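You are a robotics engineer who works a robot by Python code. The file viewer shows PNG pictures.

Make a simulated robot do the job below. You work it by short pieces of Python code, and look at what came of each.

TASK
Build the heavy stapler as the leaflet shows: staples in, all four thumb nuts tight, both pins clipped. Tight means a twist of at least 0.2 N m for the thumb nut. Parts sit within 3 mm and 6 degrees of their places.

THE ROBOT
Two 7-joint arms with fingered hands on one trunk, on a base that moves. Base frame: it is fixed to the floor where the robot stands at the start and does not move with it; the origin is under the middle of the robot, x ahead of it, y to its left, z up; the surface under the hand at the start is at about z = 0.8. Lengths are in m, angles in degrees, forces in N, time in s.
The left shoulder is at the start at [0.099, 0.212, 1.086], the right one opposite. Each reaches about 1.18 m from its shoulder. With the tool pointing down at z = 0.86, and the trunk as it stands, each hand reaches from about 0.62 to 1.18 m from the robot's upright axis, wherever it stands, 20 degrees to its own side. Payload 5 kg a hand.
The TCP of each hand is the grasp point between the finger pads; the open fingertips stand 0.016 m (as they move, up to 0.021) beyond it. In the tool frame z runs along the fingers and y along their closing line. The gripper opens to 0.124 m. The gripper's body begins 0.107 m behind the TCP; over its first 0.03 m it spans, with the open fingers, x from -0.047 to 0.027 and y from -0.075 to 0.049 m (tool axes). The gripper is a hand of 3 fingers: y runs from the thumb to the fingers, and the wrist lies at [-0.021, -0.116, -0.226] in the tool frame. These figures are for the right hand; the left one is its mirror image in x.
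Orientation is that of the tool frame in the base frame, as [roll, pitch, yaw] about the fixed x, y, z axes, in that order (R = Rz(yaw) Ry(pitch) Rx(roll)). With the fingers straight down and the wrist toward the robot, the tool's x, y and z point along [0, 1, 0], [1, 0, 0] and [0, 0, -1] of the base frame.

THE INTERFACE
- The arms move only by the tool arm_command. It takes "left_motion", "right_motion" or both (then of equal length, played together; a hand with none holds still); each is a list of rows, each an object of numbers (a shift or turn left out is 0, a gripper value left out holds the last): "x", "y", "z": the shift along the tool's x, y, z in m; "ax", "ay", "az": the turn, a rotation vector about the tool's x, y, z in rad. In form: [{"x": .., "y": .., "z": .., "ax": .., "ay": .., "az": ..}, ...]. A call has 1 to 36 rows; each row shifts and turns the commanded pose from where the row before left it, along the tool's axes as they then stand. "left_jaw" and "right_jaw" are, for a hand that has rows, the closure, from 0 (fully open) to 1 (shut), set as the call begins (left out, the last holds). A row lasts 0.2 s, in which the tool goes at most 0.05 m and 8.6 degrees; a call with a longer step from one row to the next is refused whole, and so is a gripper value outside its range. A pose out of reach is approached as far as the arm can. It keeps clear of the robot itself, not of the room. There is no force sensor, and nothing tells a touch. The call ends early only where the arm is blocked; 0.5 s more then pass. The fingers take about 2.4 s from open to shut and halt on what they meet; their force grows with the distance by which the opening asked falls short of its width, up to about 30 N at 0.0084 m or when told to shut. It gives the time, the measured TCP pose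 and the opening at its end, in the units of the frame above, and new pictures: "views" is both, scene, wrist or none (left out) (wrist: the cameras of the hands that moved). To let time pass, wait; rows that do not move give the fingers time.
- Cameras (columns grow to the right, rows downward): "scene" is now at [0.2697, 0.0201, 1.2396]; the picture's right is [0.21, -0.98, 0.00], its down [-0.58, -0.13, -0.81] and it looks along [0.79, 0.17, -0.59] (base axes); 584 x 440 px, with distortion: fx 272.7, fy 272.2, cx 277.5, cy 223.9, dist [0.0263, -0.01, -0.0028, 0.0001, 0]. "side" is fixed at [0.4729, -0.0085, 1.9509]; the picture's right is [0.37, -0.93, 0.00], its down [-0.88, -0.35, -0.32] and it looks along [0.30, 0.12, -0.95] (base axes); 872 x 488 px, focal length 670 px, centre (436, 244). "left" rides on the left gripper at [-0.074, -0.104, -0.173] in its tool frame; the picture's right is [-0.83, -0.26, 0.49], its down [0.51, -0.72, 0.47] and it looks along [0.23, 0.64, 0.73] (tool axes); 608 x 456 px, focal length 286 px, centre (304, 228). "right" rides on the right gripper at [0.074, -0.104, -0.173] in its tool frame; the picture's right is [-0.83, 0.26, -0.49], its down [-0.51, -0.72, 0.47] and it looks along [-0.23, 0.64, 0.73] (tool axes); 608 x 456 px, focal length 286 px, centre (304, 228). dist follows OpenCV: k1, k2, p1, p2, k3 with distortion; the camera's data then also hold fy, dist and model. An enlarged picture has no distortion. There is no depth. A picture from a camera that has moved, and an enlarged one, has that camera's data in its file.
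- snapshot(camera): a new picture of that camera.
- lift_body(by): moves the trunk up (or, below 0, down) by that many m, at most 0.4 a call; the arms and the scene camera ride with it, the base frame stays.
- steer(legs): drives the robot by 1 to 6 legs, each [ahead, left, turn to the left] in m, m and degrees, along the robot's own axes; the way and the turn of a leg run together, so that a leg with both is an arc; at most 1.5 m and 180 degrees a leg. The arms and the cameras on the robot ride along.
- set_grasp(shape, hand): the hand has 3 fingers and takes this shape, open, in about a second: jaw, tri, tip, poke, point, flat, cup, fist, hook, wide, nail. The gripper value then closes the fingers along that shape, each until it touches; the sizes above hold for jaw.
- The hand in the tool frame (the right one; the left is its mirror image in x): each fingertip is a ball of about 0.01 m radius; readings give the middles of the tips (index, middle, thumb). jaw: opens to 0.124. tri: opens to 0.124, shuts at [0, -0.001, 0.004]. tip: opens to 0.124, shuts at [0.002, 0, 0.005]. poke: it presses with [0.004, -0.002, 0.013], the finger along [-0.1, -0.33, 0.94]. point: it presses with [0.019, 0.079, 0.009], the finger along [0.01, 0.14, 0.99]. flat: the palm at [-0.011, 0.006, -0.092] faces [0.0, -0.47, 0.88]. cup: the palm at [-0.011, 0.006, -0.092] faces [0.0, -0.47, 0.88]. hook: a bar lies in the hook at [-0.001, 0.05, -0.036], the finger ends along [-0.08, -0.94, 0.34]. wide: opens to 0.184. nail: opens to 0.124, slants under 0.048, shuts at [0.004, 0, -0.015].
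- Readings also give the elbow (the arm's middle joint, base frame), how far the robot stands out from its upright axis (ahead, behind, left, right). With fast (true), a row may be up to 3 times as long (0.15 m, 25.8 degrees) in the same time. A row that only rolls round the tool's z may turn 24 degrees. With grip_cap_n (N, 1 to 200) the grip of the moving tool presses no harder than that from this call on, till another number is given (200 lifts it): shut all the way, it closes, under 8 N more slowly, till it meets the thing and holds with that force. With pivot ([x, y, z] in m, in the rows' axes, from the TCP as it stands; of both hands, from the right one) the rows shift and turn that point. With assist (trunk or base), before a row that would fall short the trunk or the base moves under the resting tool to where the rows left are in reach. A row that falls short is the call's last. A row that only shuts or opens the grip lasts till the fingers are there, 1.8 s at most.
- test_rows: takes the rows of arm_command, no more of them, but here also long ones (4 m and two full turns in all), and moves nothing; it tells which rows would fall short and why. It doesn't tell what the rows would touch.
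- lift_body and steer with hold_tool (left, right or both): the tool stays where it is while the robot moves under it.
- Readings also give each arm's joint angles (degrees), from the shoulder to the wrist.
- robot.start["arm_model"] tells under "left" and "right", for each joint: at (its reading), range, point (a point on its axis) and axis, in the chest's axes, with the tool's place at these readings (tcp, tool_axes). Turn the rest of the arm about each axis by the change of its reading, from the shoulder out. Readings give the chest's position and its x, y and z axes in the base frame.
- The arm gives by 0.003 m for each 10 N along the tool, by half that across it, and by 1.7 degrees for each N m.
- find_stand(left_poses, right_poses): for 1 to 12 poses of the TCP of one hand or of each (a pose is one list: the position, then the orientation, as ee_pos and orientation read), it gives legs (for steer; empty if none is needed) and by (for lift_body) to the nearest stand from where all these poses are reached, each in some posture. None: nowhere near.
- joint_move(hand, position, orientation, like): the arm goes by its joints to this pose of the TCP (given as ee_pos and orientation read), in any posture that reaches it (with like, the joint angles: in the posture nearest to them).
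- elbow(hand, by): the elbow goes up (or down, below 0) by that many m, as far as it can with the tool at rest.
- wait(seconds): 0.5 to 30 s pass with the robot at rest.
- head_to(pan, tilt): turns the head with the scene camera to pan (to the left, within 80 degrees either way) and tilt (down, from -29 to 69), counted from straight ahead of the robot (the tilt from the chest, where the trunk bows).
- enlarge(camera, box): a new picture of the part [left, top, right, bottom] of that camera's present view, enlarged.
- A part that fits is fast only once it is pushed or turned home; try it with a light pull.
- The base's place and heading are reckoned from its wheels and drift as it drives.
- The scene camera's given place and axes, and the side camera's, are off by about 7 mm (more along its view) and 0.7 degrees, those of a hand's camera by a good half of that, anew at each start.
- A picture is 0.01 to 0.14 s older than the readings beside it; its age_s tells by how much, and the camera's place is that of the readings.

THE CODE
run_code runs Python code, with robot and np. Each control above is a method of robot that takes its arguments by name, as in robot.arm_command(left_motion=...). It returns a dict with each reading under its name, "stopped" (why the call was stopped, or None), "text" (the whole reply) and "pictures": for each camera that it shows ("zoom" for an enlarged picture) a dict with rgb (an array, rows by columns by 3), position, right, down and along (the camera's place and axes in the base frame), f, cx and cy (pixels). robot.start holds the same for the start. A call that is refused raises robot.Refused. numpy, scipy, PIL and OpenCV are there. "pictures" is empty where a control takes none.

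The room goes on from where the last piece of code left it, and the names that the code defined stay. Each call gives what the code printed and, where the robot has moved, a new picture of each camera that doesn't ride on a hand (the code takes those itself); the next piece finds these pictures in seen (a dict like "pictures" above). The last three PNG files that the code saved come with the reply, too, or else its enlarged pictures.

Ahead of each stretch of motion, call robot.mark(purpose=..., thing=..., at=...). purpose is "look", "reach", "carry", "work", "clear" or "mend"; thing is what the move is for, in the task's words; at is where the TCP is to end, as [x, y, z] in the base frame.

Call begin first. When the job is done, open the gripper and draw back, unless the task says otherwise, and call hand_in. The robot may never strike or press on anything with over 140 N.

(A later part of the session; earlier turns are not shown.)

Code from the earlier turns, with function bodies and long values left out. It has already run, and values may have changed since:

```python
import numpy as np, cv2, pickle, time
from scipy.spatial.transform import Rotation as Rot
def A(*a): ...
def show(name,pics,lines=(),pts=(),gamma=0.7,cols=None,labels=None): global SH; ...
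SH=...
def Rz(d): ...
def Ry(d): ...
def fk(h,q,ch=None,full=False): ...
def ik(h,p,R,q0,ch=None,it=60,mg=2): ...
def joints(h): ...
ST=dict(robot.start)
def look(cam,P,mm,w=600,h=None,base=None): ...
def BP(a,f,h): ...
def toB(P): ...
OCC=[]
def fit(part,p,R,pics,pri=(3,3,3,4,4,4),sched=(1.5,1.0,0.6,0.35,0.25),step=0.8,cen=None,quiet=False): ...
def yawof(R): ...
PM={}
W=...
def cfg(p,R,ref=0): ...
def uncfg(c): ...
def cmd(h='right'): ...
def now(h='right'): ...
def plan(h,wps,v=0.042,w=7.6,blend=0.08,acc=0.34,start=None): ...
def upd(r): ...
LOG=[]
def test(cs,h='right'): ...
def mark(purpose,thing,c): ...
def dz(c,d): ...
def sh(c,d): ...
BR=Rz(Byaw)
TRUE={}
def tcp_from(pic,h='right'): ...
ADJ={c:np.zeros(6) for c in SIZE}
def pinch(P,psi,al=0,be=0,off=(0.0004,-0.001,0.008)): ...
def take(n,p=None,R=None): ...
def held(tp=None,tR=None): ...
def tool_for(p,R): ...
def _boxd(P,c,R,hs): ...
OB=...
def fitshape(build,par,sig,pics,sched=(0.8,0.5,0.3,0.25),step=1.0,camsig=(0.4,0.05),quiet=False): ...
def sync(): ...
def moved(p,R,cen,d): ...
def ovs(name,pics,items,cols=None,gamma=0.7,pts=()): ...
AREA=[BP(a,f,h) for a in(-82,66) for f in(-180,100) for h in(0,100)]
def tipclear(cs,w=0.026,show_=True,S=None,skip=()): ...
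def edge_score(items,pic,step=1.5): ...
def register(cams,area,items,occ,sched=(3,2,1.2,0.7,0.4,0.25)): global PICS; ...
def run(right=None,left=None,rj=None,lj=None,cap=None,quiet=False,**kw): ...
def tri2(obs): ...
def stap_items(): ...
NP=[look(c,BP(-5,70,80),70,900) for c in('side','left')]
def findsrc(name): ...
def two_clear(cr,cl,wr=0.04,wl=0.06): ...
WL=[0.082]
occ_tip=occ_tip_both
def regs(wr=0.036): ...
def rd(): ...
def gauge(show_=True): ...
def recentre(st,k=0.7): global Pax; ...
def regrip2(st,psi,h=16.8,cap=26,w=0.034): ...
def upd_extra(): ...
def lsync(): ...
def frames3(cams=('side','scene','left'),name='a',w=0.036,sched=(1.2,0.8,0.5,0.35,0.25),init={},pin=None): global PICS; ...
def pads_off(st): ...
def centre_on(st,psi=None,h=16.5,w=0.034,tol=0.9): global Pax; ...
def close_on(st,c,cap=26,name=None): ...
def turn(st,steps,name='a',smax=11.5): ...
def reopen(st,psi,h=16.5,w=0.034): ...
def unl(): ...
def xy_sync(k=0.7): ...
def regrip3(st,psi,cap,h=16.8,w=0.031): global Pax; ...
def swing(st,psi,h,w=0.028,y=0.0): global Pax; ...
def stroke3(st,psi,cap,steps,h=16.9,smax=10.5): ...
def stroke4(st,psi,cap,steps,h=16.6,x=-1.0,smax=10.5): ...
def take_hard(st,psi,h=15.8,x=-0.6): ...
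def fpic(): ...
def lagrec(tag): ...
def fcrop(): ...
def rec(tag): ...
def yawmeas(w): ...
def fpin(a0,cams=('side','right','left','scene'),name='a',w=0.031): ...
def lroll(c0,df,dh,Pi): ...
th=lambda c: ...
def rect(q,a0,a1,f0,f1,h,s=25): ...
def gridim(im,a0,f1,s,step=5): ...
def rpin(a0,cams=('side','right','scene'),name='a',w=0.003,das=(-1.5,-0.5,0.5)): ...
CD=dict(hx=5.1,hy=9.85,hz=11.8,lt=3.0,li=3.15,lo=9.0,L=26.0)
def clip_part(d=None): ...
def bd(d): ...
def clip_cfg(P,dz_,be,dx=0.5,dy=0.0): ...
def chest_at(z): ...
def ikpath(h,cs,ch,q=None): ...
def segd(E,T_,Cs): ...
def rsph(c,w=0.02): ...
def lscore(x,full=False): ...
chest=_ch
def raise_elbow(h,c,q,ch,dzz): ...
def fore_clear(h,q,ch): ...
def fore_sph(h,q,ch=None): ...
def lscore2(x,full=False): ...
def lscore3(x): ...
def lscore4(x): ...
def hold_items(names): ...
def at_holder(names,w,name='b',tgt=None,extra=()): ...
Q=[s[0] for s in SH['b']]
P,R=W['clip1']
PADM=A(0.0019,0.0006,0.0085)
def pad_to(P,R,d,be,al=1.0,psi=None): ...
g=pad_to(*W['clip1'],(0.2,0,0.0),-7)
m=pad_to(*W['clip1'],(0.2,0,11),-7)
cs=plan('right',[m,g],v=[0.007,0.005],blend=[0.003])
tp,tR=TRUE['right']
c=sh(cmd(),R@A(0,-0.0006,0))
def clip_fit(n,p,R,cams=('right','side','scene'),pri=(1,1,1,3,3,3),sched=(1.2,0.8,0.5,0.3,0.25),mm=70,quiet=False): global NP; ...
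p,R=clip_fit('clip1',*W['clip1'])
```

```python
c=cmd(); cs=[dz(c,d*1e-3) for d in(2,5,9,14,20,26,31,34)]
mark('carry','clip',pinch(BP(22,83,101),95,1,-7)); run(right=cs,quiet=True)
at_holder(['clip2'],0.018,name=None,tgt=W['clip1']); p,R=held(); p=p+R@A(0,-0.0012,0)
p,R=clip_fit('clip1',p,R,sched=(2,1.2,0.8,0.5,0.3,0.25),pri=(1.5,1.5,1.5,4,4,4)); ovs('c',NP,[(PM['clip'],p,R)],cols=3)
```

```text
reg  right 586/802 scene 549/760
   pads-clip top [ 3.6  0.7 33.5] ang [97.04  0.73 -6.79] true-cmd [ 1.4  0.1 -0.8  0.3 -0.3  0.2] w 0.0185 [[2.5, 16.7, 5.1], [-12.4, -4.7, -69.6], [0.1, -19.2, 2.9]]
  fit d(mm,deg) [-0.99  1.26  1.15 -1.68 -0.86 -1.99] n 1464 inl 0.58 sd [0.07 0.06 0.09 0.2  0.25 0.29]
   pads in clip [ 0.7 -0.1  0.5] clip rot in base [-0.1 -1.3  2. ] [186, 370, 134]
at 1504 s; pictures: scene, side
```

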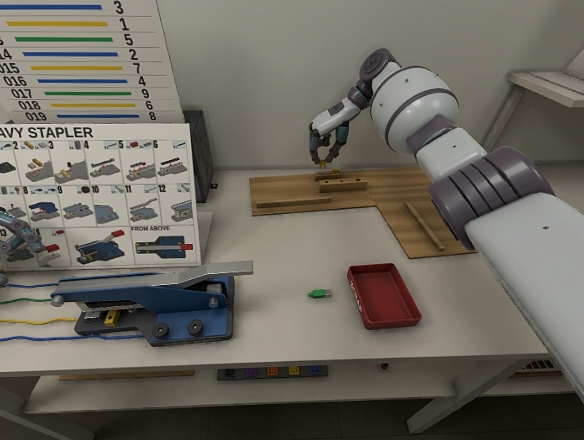

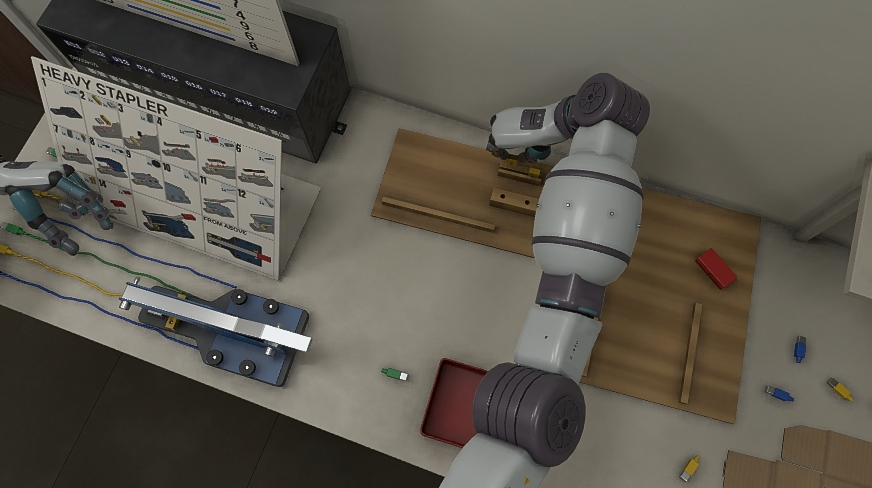

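View /workdir/runs/start0/c.png

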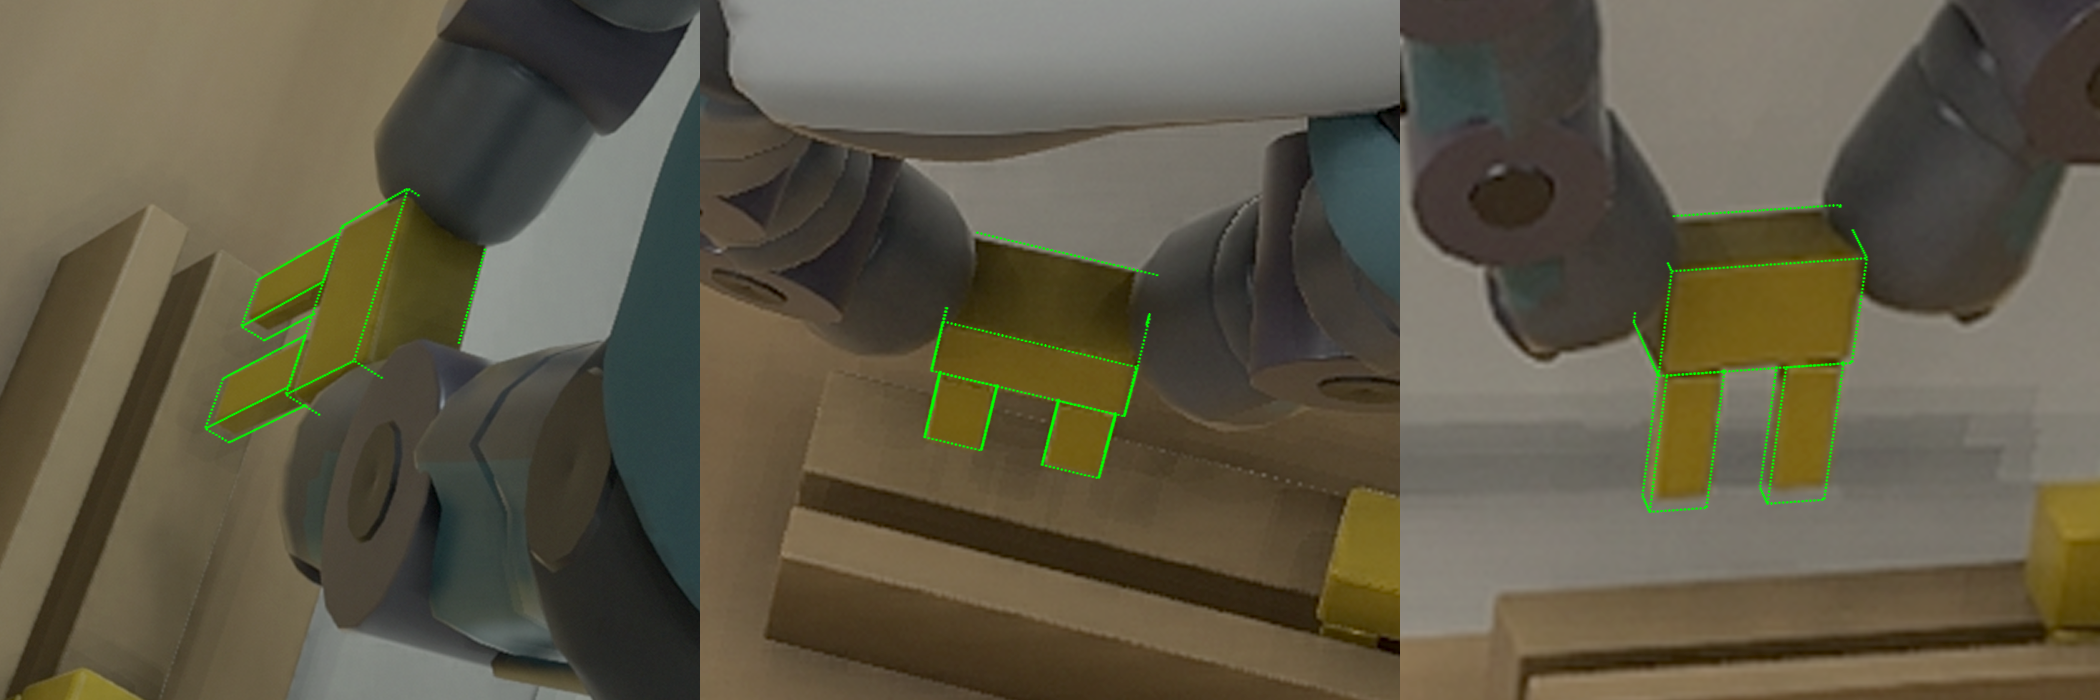

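```python
p0,R0=p,R
def bd(d): return [(clip_part({k:d[k] for k in CD}),*moved(p0,R0,(0,0,-6),d))]
par=dict(CD,L=26.2,x=0.,y=0.,z=-0.4,rx=0.,ry=0.,rz=0.); sig=dict(hx=0.2,hy=0.2,hz=0.4,lt=0.5,li=0.3,lo=0.3,L=1,x=1,y=1,z=1,rx=2,ry=2,rz=2)
o,ad=fitshape(bd,par,sig,NP,sched=(0.8,0.5,0.3,0.2),step=0.3,camsig=[(0.2,0.01),(0.2,0.005),(0.3,0.01)])
for q,a in zip(NP,ad): q.adj=a
ovs('a',NP,bd(o),cols=3); print(findsrc('moved'))
```

```text
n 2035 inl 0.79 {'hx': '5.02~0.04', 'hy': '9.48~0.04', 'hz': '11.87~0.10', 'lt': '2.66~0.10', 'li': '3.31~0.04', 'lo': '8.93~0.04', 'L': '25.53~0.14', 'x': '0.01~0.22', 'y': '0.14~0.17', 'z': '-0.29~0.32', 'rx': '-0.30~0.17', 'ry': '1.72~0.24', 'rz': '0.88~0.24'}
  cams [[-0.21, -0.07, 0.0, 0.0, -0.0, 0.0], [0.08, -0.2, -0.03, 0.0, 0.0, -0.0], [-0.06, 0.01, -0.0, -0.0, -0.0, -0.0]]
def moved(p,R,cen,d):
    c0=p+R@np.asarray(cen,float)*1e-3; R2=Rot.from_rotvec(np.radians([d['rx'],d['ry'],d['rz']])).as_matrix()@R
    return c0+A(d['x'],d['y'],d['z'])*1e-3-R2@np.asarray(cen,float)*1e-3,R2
at 1504 s; pictures: none, as the robot has not moved
```

```python
CD.update({k:float(o[k]) for k in CD}); PM['clip']=clip_part(); W['clip1']=bd(o)[0][1:]; ADJ['right']=NP[0].adj.copy(); TRUE['right']=tcp_from(NP[0]); take('clip1',*W['clip1']); sync()
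def groove(n):
    p,R=W[n]; return toB(p+R@A(0,0,0.056-0.0103))
print(groove('pin1'),groove('pin2'))
def seat(n,up,da=0,df=0,tilt=0,yaw=0):
    """clip pose whose legs pass the groove's middle; up = mm above its place"""
    g=groove(n); R=BR@Rz(yaw)@Ry(tilt); return BP(g[0]+da,g[1]+df,g[2])+R@A(CD['hx']-CD['lt']/2,0,21.4+up)*1e-3,R
hv=tool_for(*seat('pin1',26,da=2.0)); print(hv)
c_=cmd(); w1=A(0.93,0.09,0.93,97,1,-7); w2=A(0.66,0.24,0.97,96,1,-7); w3=sh(hv,BR@A(0.008,-0.10,0.03))
cs=plan('right',[w1,w2,w3,hv],v=[0.035,0.042,0.042,0.025],blend=[0.05,0.08,0.05])
def elbows(cs,q=None,step=3):
    q=joints('right') if q is None else q; out=[]
    for k,c in enumerate(cs):
        q,e=ik('right',*uncfg(c),q); F,Fr=fore_sph('right',q); P=fk('right',q,None,True)[2]; F=np.r_[F,[P[3]]]; Fr=np.r_[Fr,0.08]
        d={n:round(min(_boxd(X,*OB[n])-r for X,r in zip(F,Fr)),3) for n in('table','tray','leaflet','lever')}
        if k%step==0 or k==len(cs)-1: print(k,np.round(c[:3],2),'elb',P[3].round(2),np.round(q).astype(int),{a:float(b) for a,b in d.items()})
    return q
qe=elbows(cs); bb=tipclear(cs,0.02,show_=False); print({k:v for k,v in bb.items() if v[0]<40},len(cs),two_clear(cs,[cmd('left')],0.02,0.056)); print(test(cs)['text'][:100])
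```

```text
[17.8668 83.0923 77.657 ] [  18.2759 -154.7366   35.3315]
[ 0.5733  0.5488  0.9452 94.1825  0.9766 -7.2726]
0 [1.02 0.05 0.88] elb [ 0.59 -0.1   1.04] [110  13 -39  32  80 -93 -86] {'table': 0.168, 'tray': 0.129, 'leaflet': 0.37, 'lever': 0.278}
3 [0.95 0.08 0.92] elb [ 0.56 -0.16  0.99] [102  20 -37  60  82 -96 -69] {'table': 0.111, 'tray': 0.093, 'leaflet': 0.366, 'lever': 0.316}
6 [0.85 0.14 0.94] elb [ 0.53 -0.19  0.94] [ 96  24 -36  84  83 -96 -52] {'table': 0.066, 'tray': 0.073, 'leaflet': 0.323, 'lever': 0.289}
9 [0.74 0.2  0.96] elb [ 0.52 -0.19  0.91] [ 92  24 -37 103  82 -96 -36] {'table': 0.037, 'tray': 0.058, 'leaflet': 0.28, 'lever': 0.238}
12 [0.65 0.28 0.97] elb [ 0.53 -0.15  0.9 ] [ 91  19 -41 114  78 -95 -22] {'table': 0.027, 'tray': 0.019, 'leaflet': 0.253, 'lever': 0.178}
15 [0.61 0.39 0.97] elb [ 0.55 -0.06  0.91] [ 94   8 -48 113  70 -94 -12] {'table': 0.034, 'tray': -0.007, 'leaflet': 0.218, 'lever': 0.111}
18 [0.59 0.48 0.97] elb [0.55 0.01 0.92] [ 95   0 -53 108  65 -92  -8] {'table': 0.041, 'tray': -0.0, 'leaflet': 0.184, 'lever': 0.077}
21 [0.57 0.54 0.95] elb [0.55 0.06 0.92] [ 95  -5 -57 103  60 -89  -7] {'table': 0.042, 'tray': 0.005, 'leaflet': 0.164, 'lever': 0.049}
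22 [0.57 0.55 0.95] elb [0.55 0.07 0.92] [ 95  -6 -58 102  60 -89  -7] {'table': 0.042, 'tray': 0.007, 'leaflet': 0.162, 'lever': 0.045}
{'plates': (26.7, 'th tip', 22), 'clips': (26.6, 'th tip', 0), 'wall': (8.6, 'wrist', 0), 'pin1': (31.1, 'ix tip', 22), 'lever': (30.8, 'th tip', 22)} 23 (0.078, 'ix dip', 'ix tip', 22)
23 rows: every row is in reach
right fingertips at the last pose, as now bent (base frame): [[0.564, 0.568, 0.942], [0.57, 0.546, 1.018], [0.569, 0.532, 0.944]]
every row is in reach
right fingertips at the last pose, as now bent (base frame): [[0.564, 0.568, 0
at 1504 s; pictures: scene, side
```

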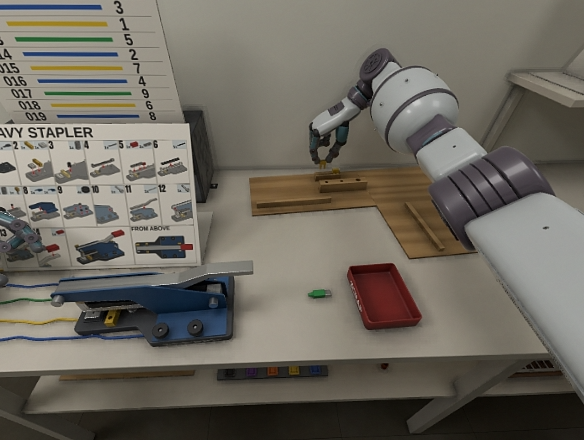

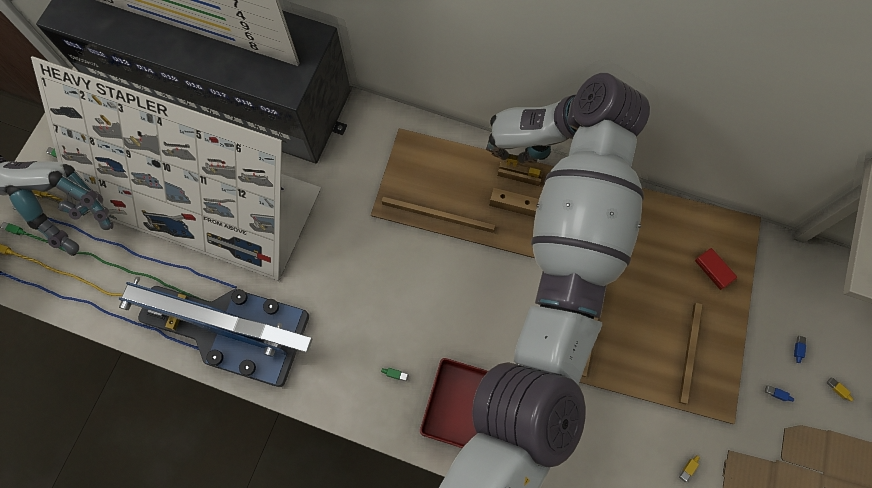

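```python
q2,e=raise_elbow('right',cmd(),joints('right'),chest(),0.10); print(np.round(q2),e); elbows(cs,q2,step=6)
r0=now(); r=upd(robot.elbow(hand='right',by=0.10)); LOG.append(r['text']); print(ST['right_elbow'],joints('right'),np.round((now()-r0)*A(1e3,1e3,1e3,1,1,1),1),ST['right_gripper_width'])
qe=elbows(cs,step=4)
```

```text
[ 130.   15. -123.   29.  159.  -76.  -98.] 0.0
0 [1.02 0.05 0.88] elb [ 0.59 -0.12  1.16] [ 131   16 -123   32  159  -74  -97] {'table': 0.25, 'tray': 0.25, 'leaflet': 0.38, 'lever': 0.35}
6 [0.85 0.14 0.94] elb [ 0.51 -0.23  1.3 ] [ 151   31 -128   84  154  -49  -78] {'table': 0.327, 'tray': 0.305, 'leaflet': 0.323, 'lever': 0.369}
12 [0.65 0.28 0.97] elb [ 0.47 -0.18  1.41] [ 166   24 -132  114  153  -25  -57] {'table': 0.355, 'tray': 0.331, 'leaflet': 0.253, 'lever': 0.254}
18 [0.59 0.48 0.97] elb [0.48 0.01 1.44] [ 168    1 -126  108  151  -14  -36] {'table': 0.351, 'tray': 0.406, 'leaflet': 0.222, 'lever': 0.229}
22 [0.57 0.55 0.95] elb [0.48 0.08 1.43] [ 167   -8 -125  102  153  -13  -33] {'table': 0.33, 'tray': 0.426, 'leaflet': 0.221, 'lever': 0.208}
[0.5872, -0.1299, 1.1402] [ 127.6   17.9 -108.7   32.3  145.1  -75.6  -93.8] [ 0.1  0.2  0.1  0.  -0.  -0.1] 0.0185
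0 [1.02 0.05 0.88] elb [ 0.59 -0.13  1.14] [ 128   19 -109   34  145  -75  -93] {'table': 0.243, 'tray': 0.233, 'leaflet': 0.384, 'lever': 0.352}
4 [0.92 0.1  0.93] elb [ 0.54 -0.24  1.21] [ 138   32 -112   69  142  -61  -77] {'table': 0.301, 'tray': 0.283, 'leaflet': 0.368, 'lever': 0.391}
8 [0.77 0.18 0.95] elb [ 0.5  -0.27  1.27] [ 148   37 -117   97  136  -46  -59] {'table': 0.335, 'tray': 0.295, 'leaflet': 0.29, 'lever': 0.33}
12 [0.65 0.28 0.97] elb [ 0.49 -0.23  1.34] [ 158   30 -121  114  131  -32  -39] {'table': 0.355, 'tray': 0.326, 'leaflet': 0.253, 'lever': 0.254}
16 [0.6  0.43 0.97] elb [ 0.51 -0.07  1.41] [ 163   11 -121  112  131  -21  -23] {'table': 0.358, 'tray': 0.377, 'leaflet': 0.222, 'lever': 0.237}
20 [0.58 0.52 0.95] elb [0.51 0.03 1.41] [ 164   -2 -121  105  132  -17  -17] {'table': 0.338, 'tray': 0.407, 'leaflet': 0.221, 'lever': 0.215}
22 [0.57 0.55 0.95] elb [0.5  0.06 1.41] [ 163   -5 -121  103  132  -16  -16] {'table': 0.33, 'tray': 0.415, 'leaflet': 0.221, 'lever': 0.208}
at 1507 s; pictures: scene, side
```

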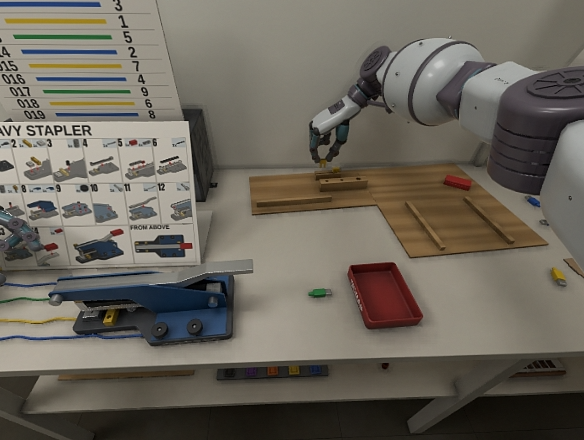

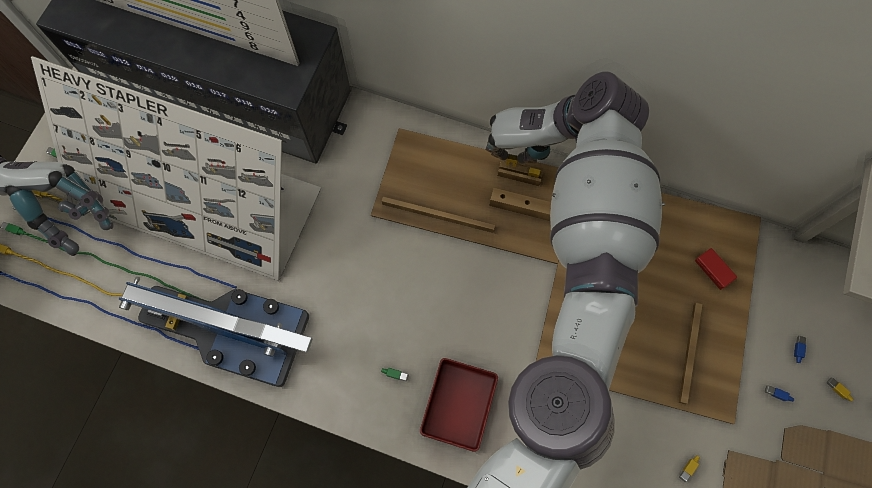

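```python
assert 'every row' in test(cs)['text']
mark('carry','clip',tool_for(*seat('pin1',0))); run(right=cs)
WL[0]=0
def at_seat(n,pin,cams=('right','left','scene'),w=0.018,name='a',regcams=('right','left','scene','side'),pri=(0.8,0.8,0.8,3,3,3),sched=(1.2,0.8,0.5,0.3,0.25),mm=60,start=None):
    its=stap_items()+[(PM['pin'],*W['pin1']),(PM['pin'],*W['pin2'])]
    register(regcams,AREA,its,lambda:occ_tip(w)); tp,tR=TRUE['right']; print('   true-cmd',np.round((tp-cmd()[:3])@BR*1e3,1),np.round(cfg(tp,tR,95)[3:]-cmd()[3:],2),'w',ST['right_gripper_width'])
    p,R=start or held(); p,R=clip_fit(n,p,R,cams=cams,pri=pri,sched=sched,mm=mm,quiet=True); seat_rep(n,pin)
    if name:
        C_=BP(*groove(pin))*0.6+0.4*p; ovs(name,[look(c,C_,mm,640,760) for c in cams],[(PM['clip'],p,R),(PM['pin'],*W[pin])]+stap_items(),cols=len(cams))
    return p,R
def seat_rep(n,pin):
    p,R=W[n]; g=groove(pin); e=toB(p+R@A(-CD['hx']+CD['lt']/2,0,-CD['L'])*1e-3)-g; m=toB(p+R@A(-CD['hx']+CD['lt']/2,0,-21.4)*1e-3)-g
    print('   leg ends - groove',np.round(e,2),'| seat point',np.round(m,2)); return m
p,R=at_seat('clip1','pin1'); print(ST['right_elbow'])
```

```text
23 rows: every row is in reach
right fingertips at the last pose, as now bent (base frame): [[0.564, 0.568, 0.942], [0.57, 0.546, 1.018], [0.569, 0.532, 0.944]]
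right at [0.5699 0.5519 0.9424] [94.2  1.1 -7.6] err mm/deg [-3.4  3.2 -2.8 -0.   0.1 -0.4] w 0.0136 q [ 146    2 -105  103   97  -35    6] elb [0.57 0.01 1.29] t 1511.7
   reg  right 662/2220 left 788/1785 scene 1535/2242 side 201/343
   true-cmd [-2.8  2.8 -0.1] [ 0.23  0.57 -0.29] w 0.0136
   pads in clip [-0.8 -0.8  2.1] clip rot in base [-0.   0.8  1. ] [286, 114, 271]
   leg ends - groove [-0.07  3.4  20.41] | seat point [-0.01  3.4  24.53]
[0.573, 0.0051, 1.2911]
at 1512 s; pictures: scene, side, a.png
```

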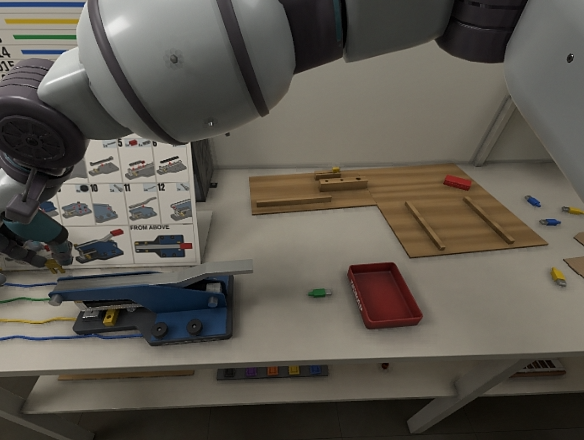

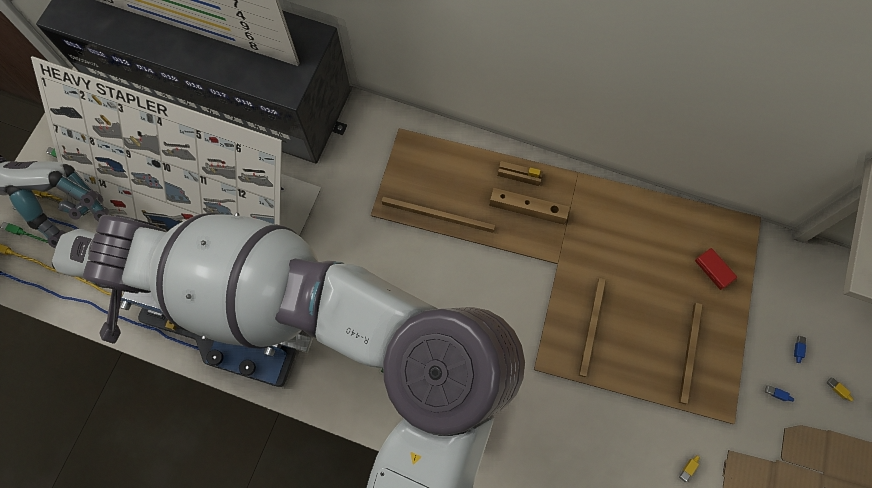

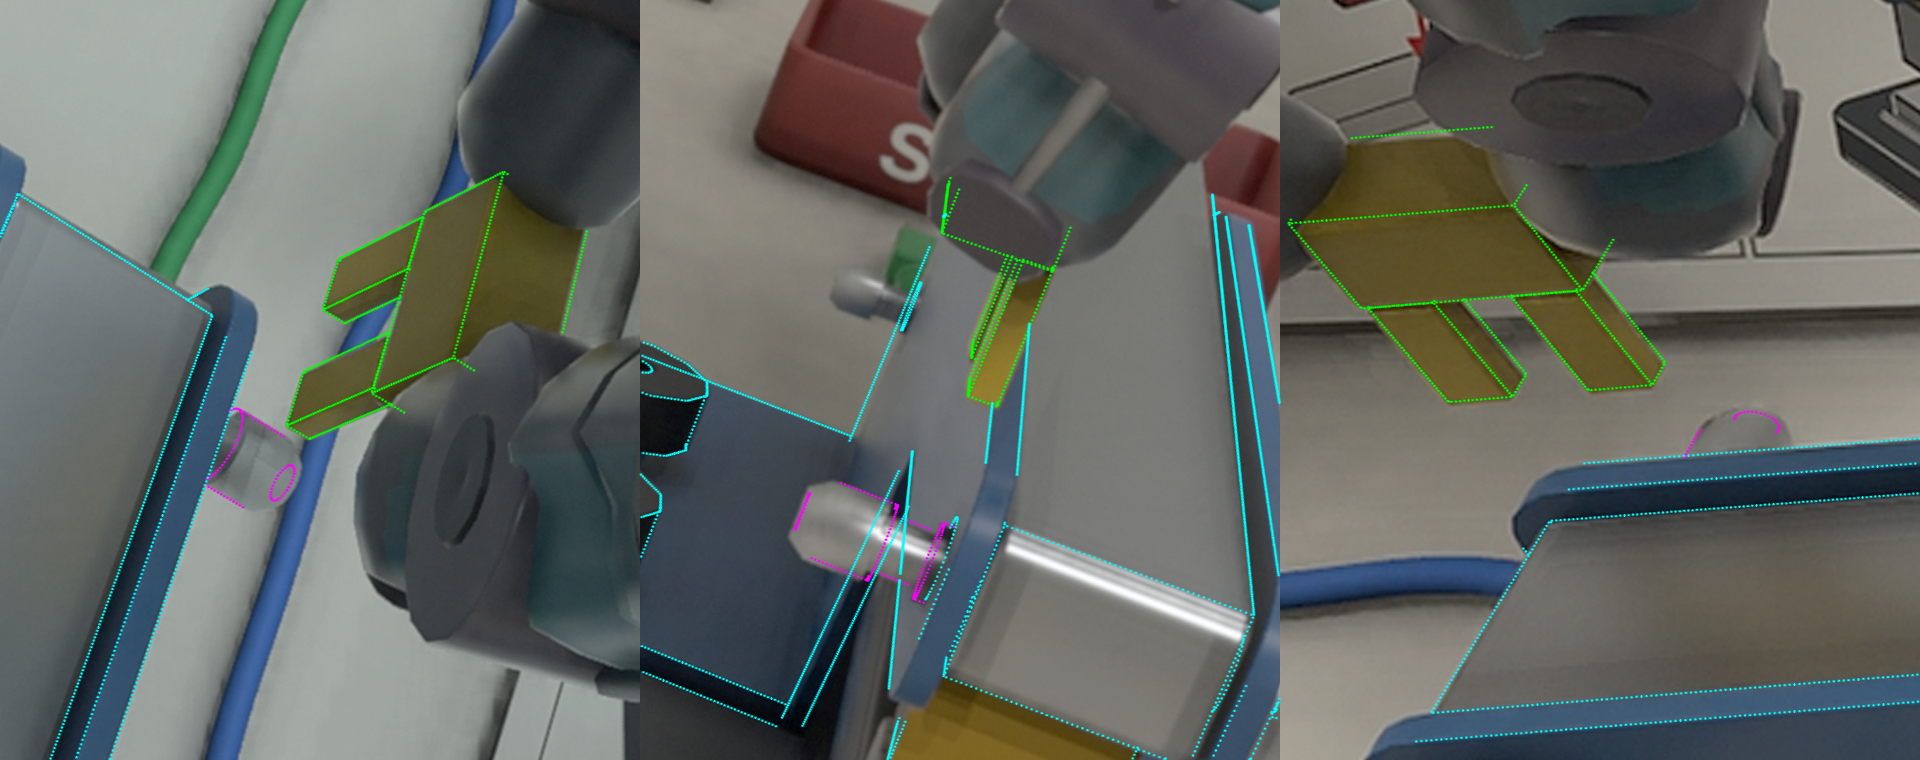

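```python
def pin_now(pin,cams=('left','right','scene'),mm=50):
    p,R=W[pin]; g=BP(*groove(pin)); o0=list(OCC); OCC.extend([(p+R@A(0,0,s*1e-3),0.0062) for s in np.arange(16,40,3.)])
    Q=[look(c,g,mm,700) for c in cams]+[look(c,p+R@A(0,0,0.006),mm,700) for c in cams]
    W[pin]=fit(PM['pin'],p,R,Q,pri=(0.5,.3,.3,0.01,0.7,0.7),sched=(0.6,0.4,0.25,0.2),cen=(0,0,40),step=0.3,quiet=True); OCC[:]=o0; print('   groove',np.round(groove(pin),2),'head',np.round(toB(W[pin][0]),2))
pin_now('pin1'); sync()
t=tool_for(*seat('pin1',11.5,da=0.3)); m=dz(t,0.009)
run(right=[m]+plan('right',[t],v=0.004,start=m)+[t],quiet=True)
p,R=at_seat('clip1','pin1'); pin_now('pin1'); seat_rep('clip1','pin1')
```

```text
groove [17.9  83.24 77.48] head [-27.8   83.49  77.45]
   reg  right 669/2154 left 800/1575 scene 1561/2242 side 90/121
   true-cmd [ 1.  -0.   1.2] [-0.13  0.22 -0.22] w 0.0136
   pads in clip [-1.  -1.2  2.8] clip rot in base [ 0.5 -0.5  0.3] [268, 123, 290]
   leg ends - groove [1.79 0.57 7.98] | seat point [ 1.76  0.53 12.1 ]
   groove [17.82 83.22 77.49] head [-27.88  83.39  77.49]
   leg ends - groove [1.87 0.59 7.97] | seat point [ 1.84  0.55 12.1 ]
at 1513 s; pictures: scene, side, a.png
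```

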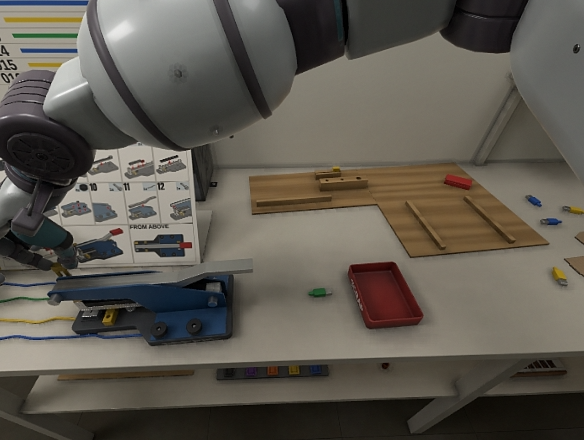

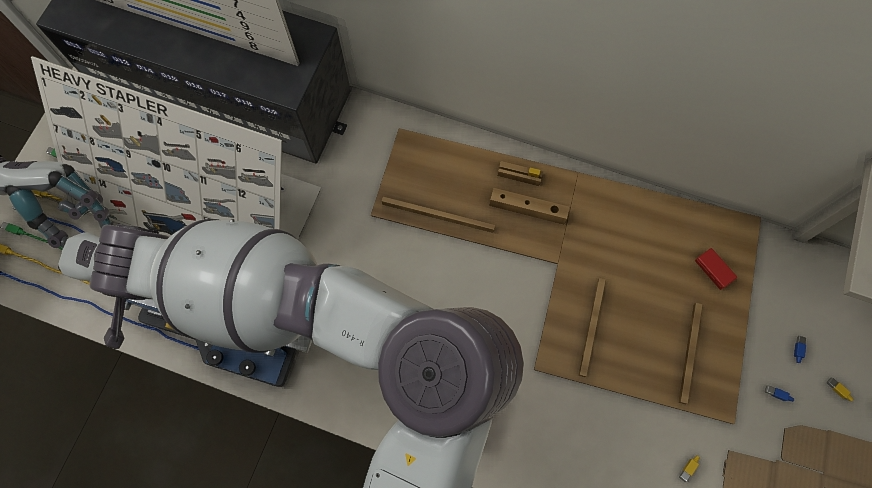

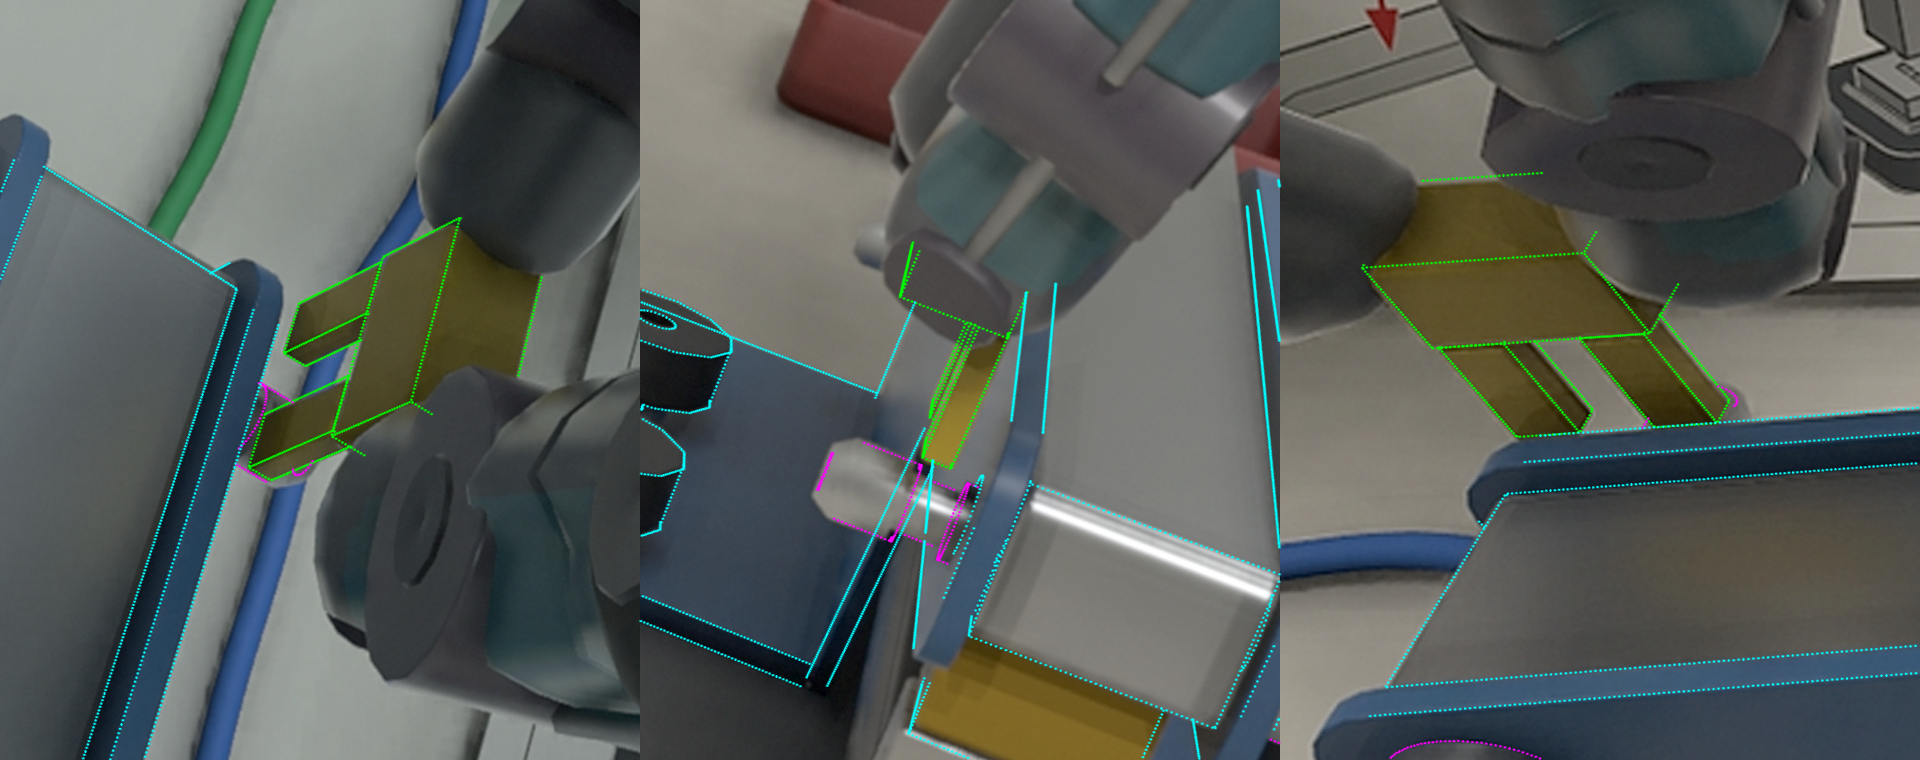

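```python
sync(); t=tool_for(*seat('pin1',8.6,da=0.15)); m=dz(t,0.002)
run(right=[m,t,t],quiet=True)
p,R=at_seat('clip1','pin1',mm=40); pin_now('pin1'); seat_rep('clip1','pin1')
show('b',[look('left',BP(*groove('pin1'))+A(0,0,0.003),30,900)])
```

```text
reg  right 675/2146 left 790/1548 scene 1576/2243 side 102/143
   true-cmd [-0.6  0.2 -1.2] [0.33 0.04 0.05] w 0.0136
   pads in clip [-0.9 -1.   3. ] clip rot in base [ 0.9 -0.7  0.7] [276, 106, 221]
   leg ends - groove [-0.19  0.49  3.05] | seat point [-0.24  0.42  7.18]
   groove [17.76 83.23 77.47] head [-27.94  83.36  77.52]
   leg ends - groove [-0.14  0.49  3.07] | seat point [-0.19  0.42  7.2 ]
at 1514 s; pictures: scene, side, a.png, b.png
```

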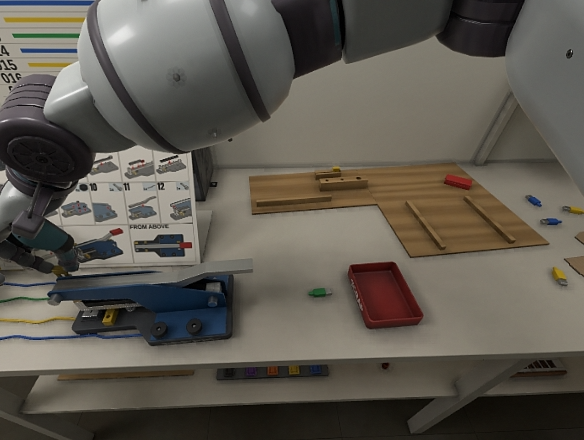

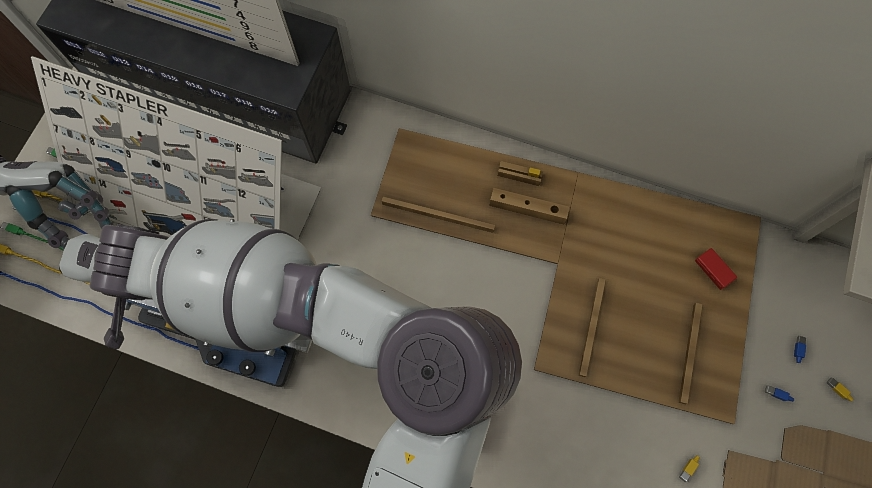

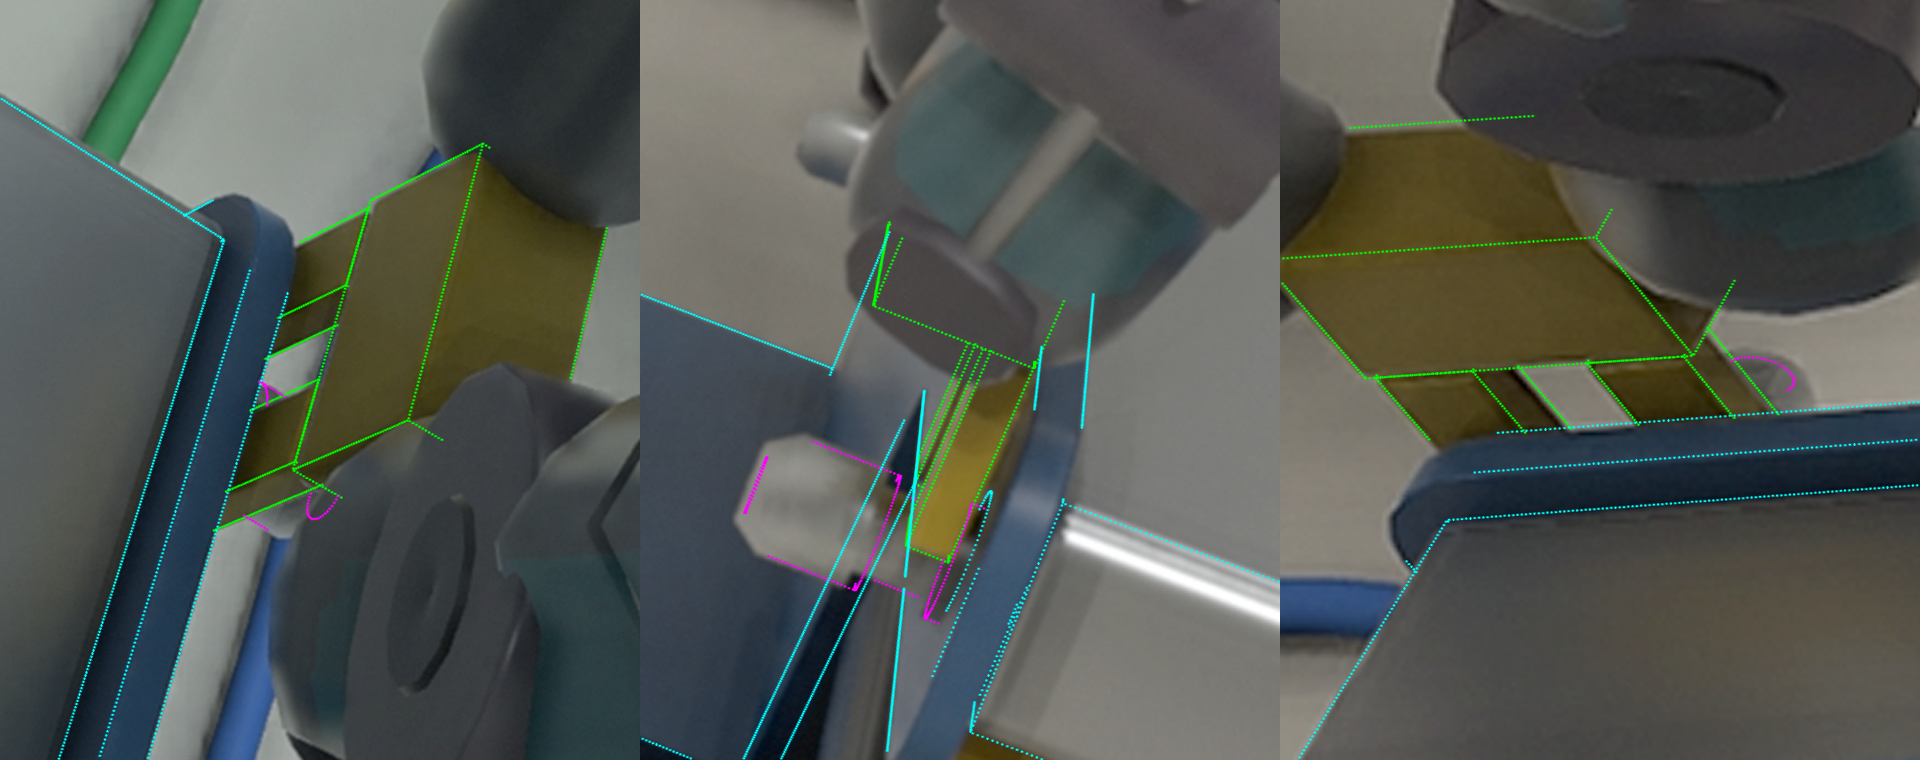

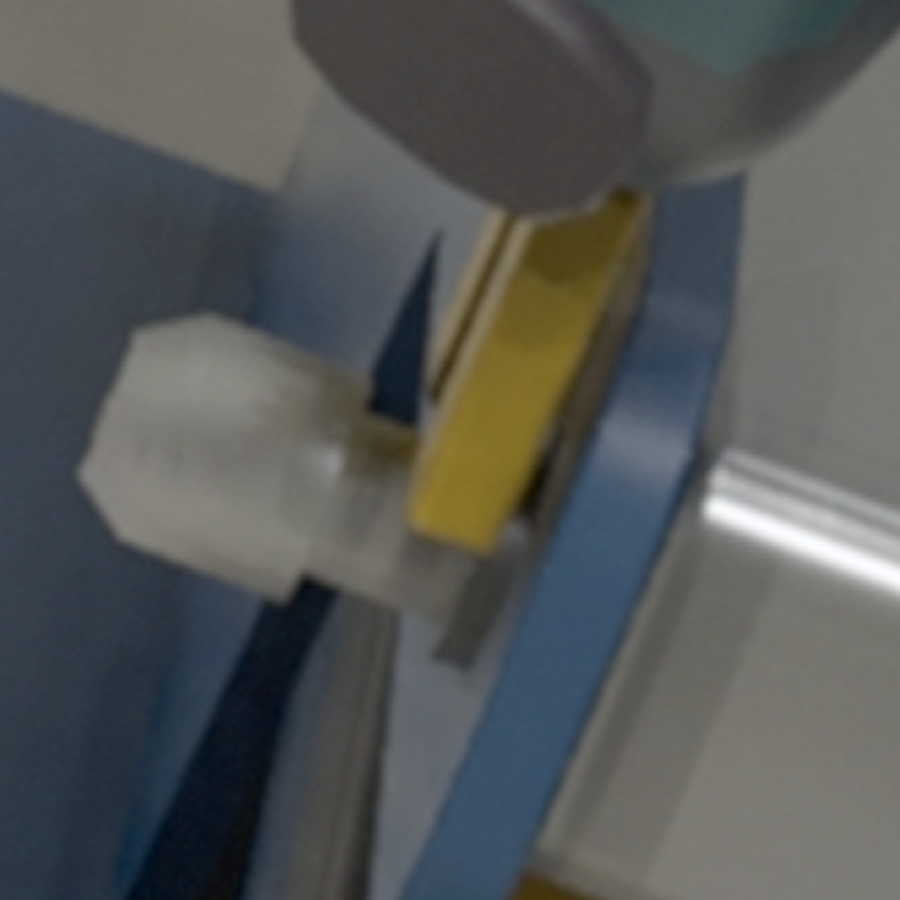

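```python
sync(); c=cmd(); t=sh(c,BR@A(0.0004,-0.00045,0)); cs=[dz(t,-d*1e-3) for d in(0.3,1.5,3.0,4.2)]
mark('work','clip',dz(t,-0.0072)); run(right=cs,quiet=True)
p,R=at_seat('clip1','pin1',mm=40); pin_now('pin1'); seat_rep('clip1','pin1')
show('b',[look('left',BP(*groove('pin1'))+A(0,0,0.003),30,900)])
```

```text
reg  right 639/2131 left 802/1511 scene 1518/2243 side 101/136
   true-cmd [-0.5  0.1  0.5] [-0.13 -0.27 -0.04] w 0.0102
   pads in clip [-1.  -0.1  3. ] clip rot in base [ 4.  -1.6  1.9] [142, 76, 108]
   leg ends - groove [ 0.3   0.69 -0.67] | seat point [0.19 0.4  3.45]
   groove [17.67 83.49 77.48] head [-28.03  83.02  77.39]
   leg ends - groove [ 0.4   0.43 -0.68] | seat point [0.29 0.14 3.44]
at 1516 s; pictures: scene, side, a.png, b.png
```

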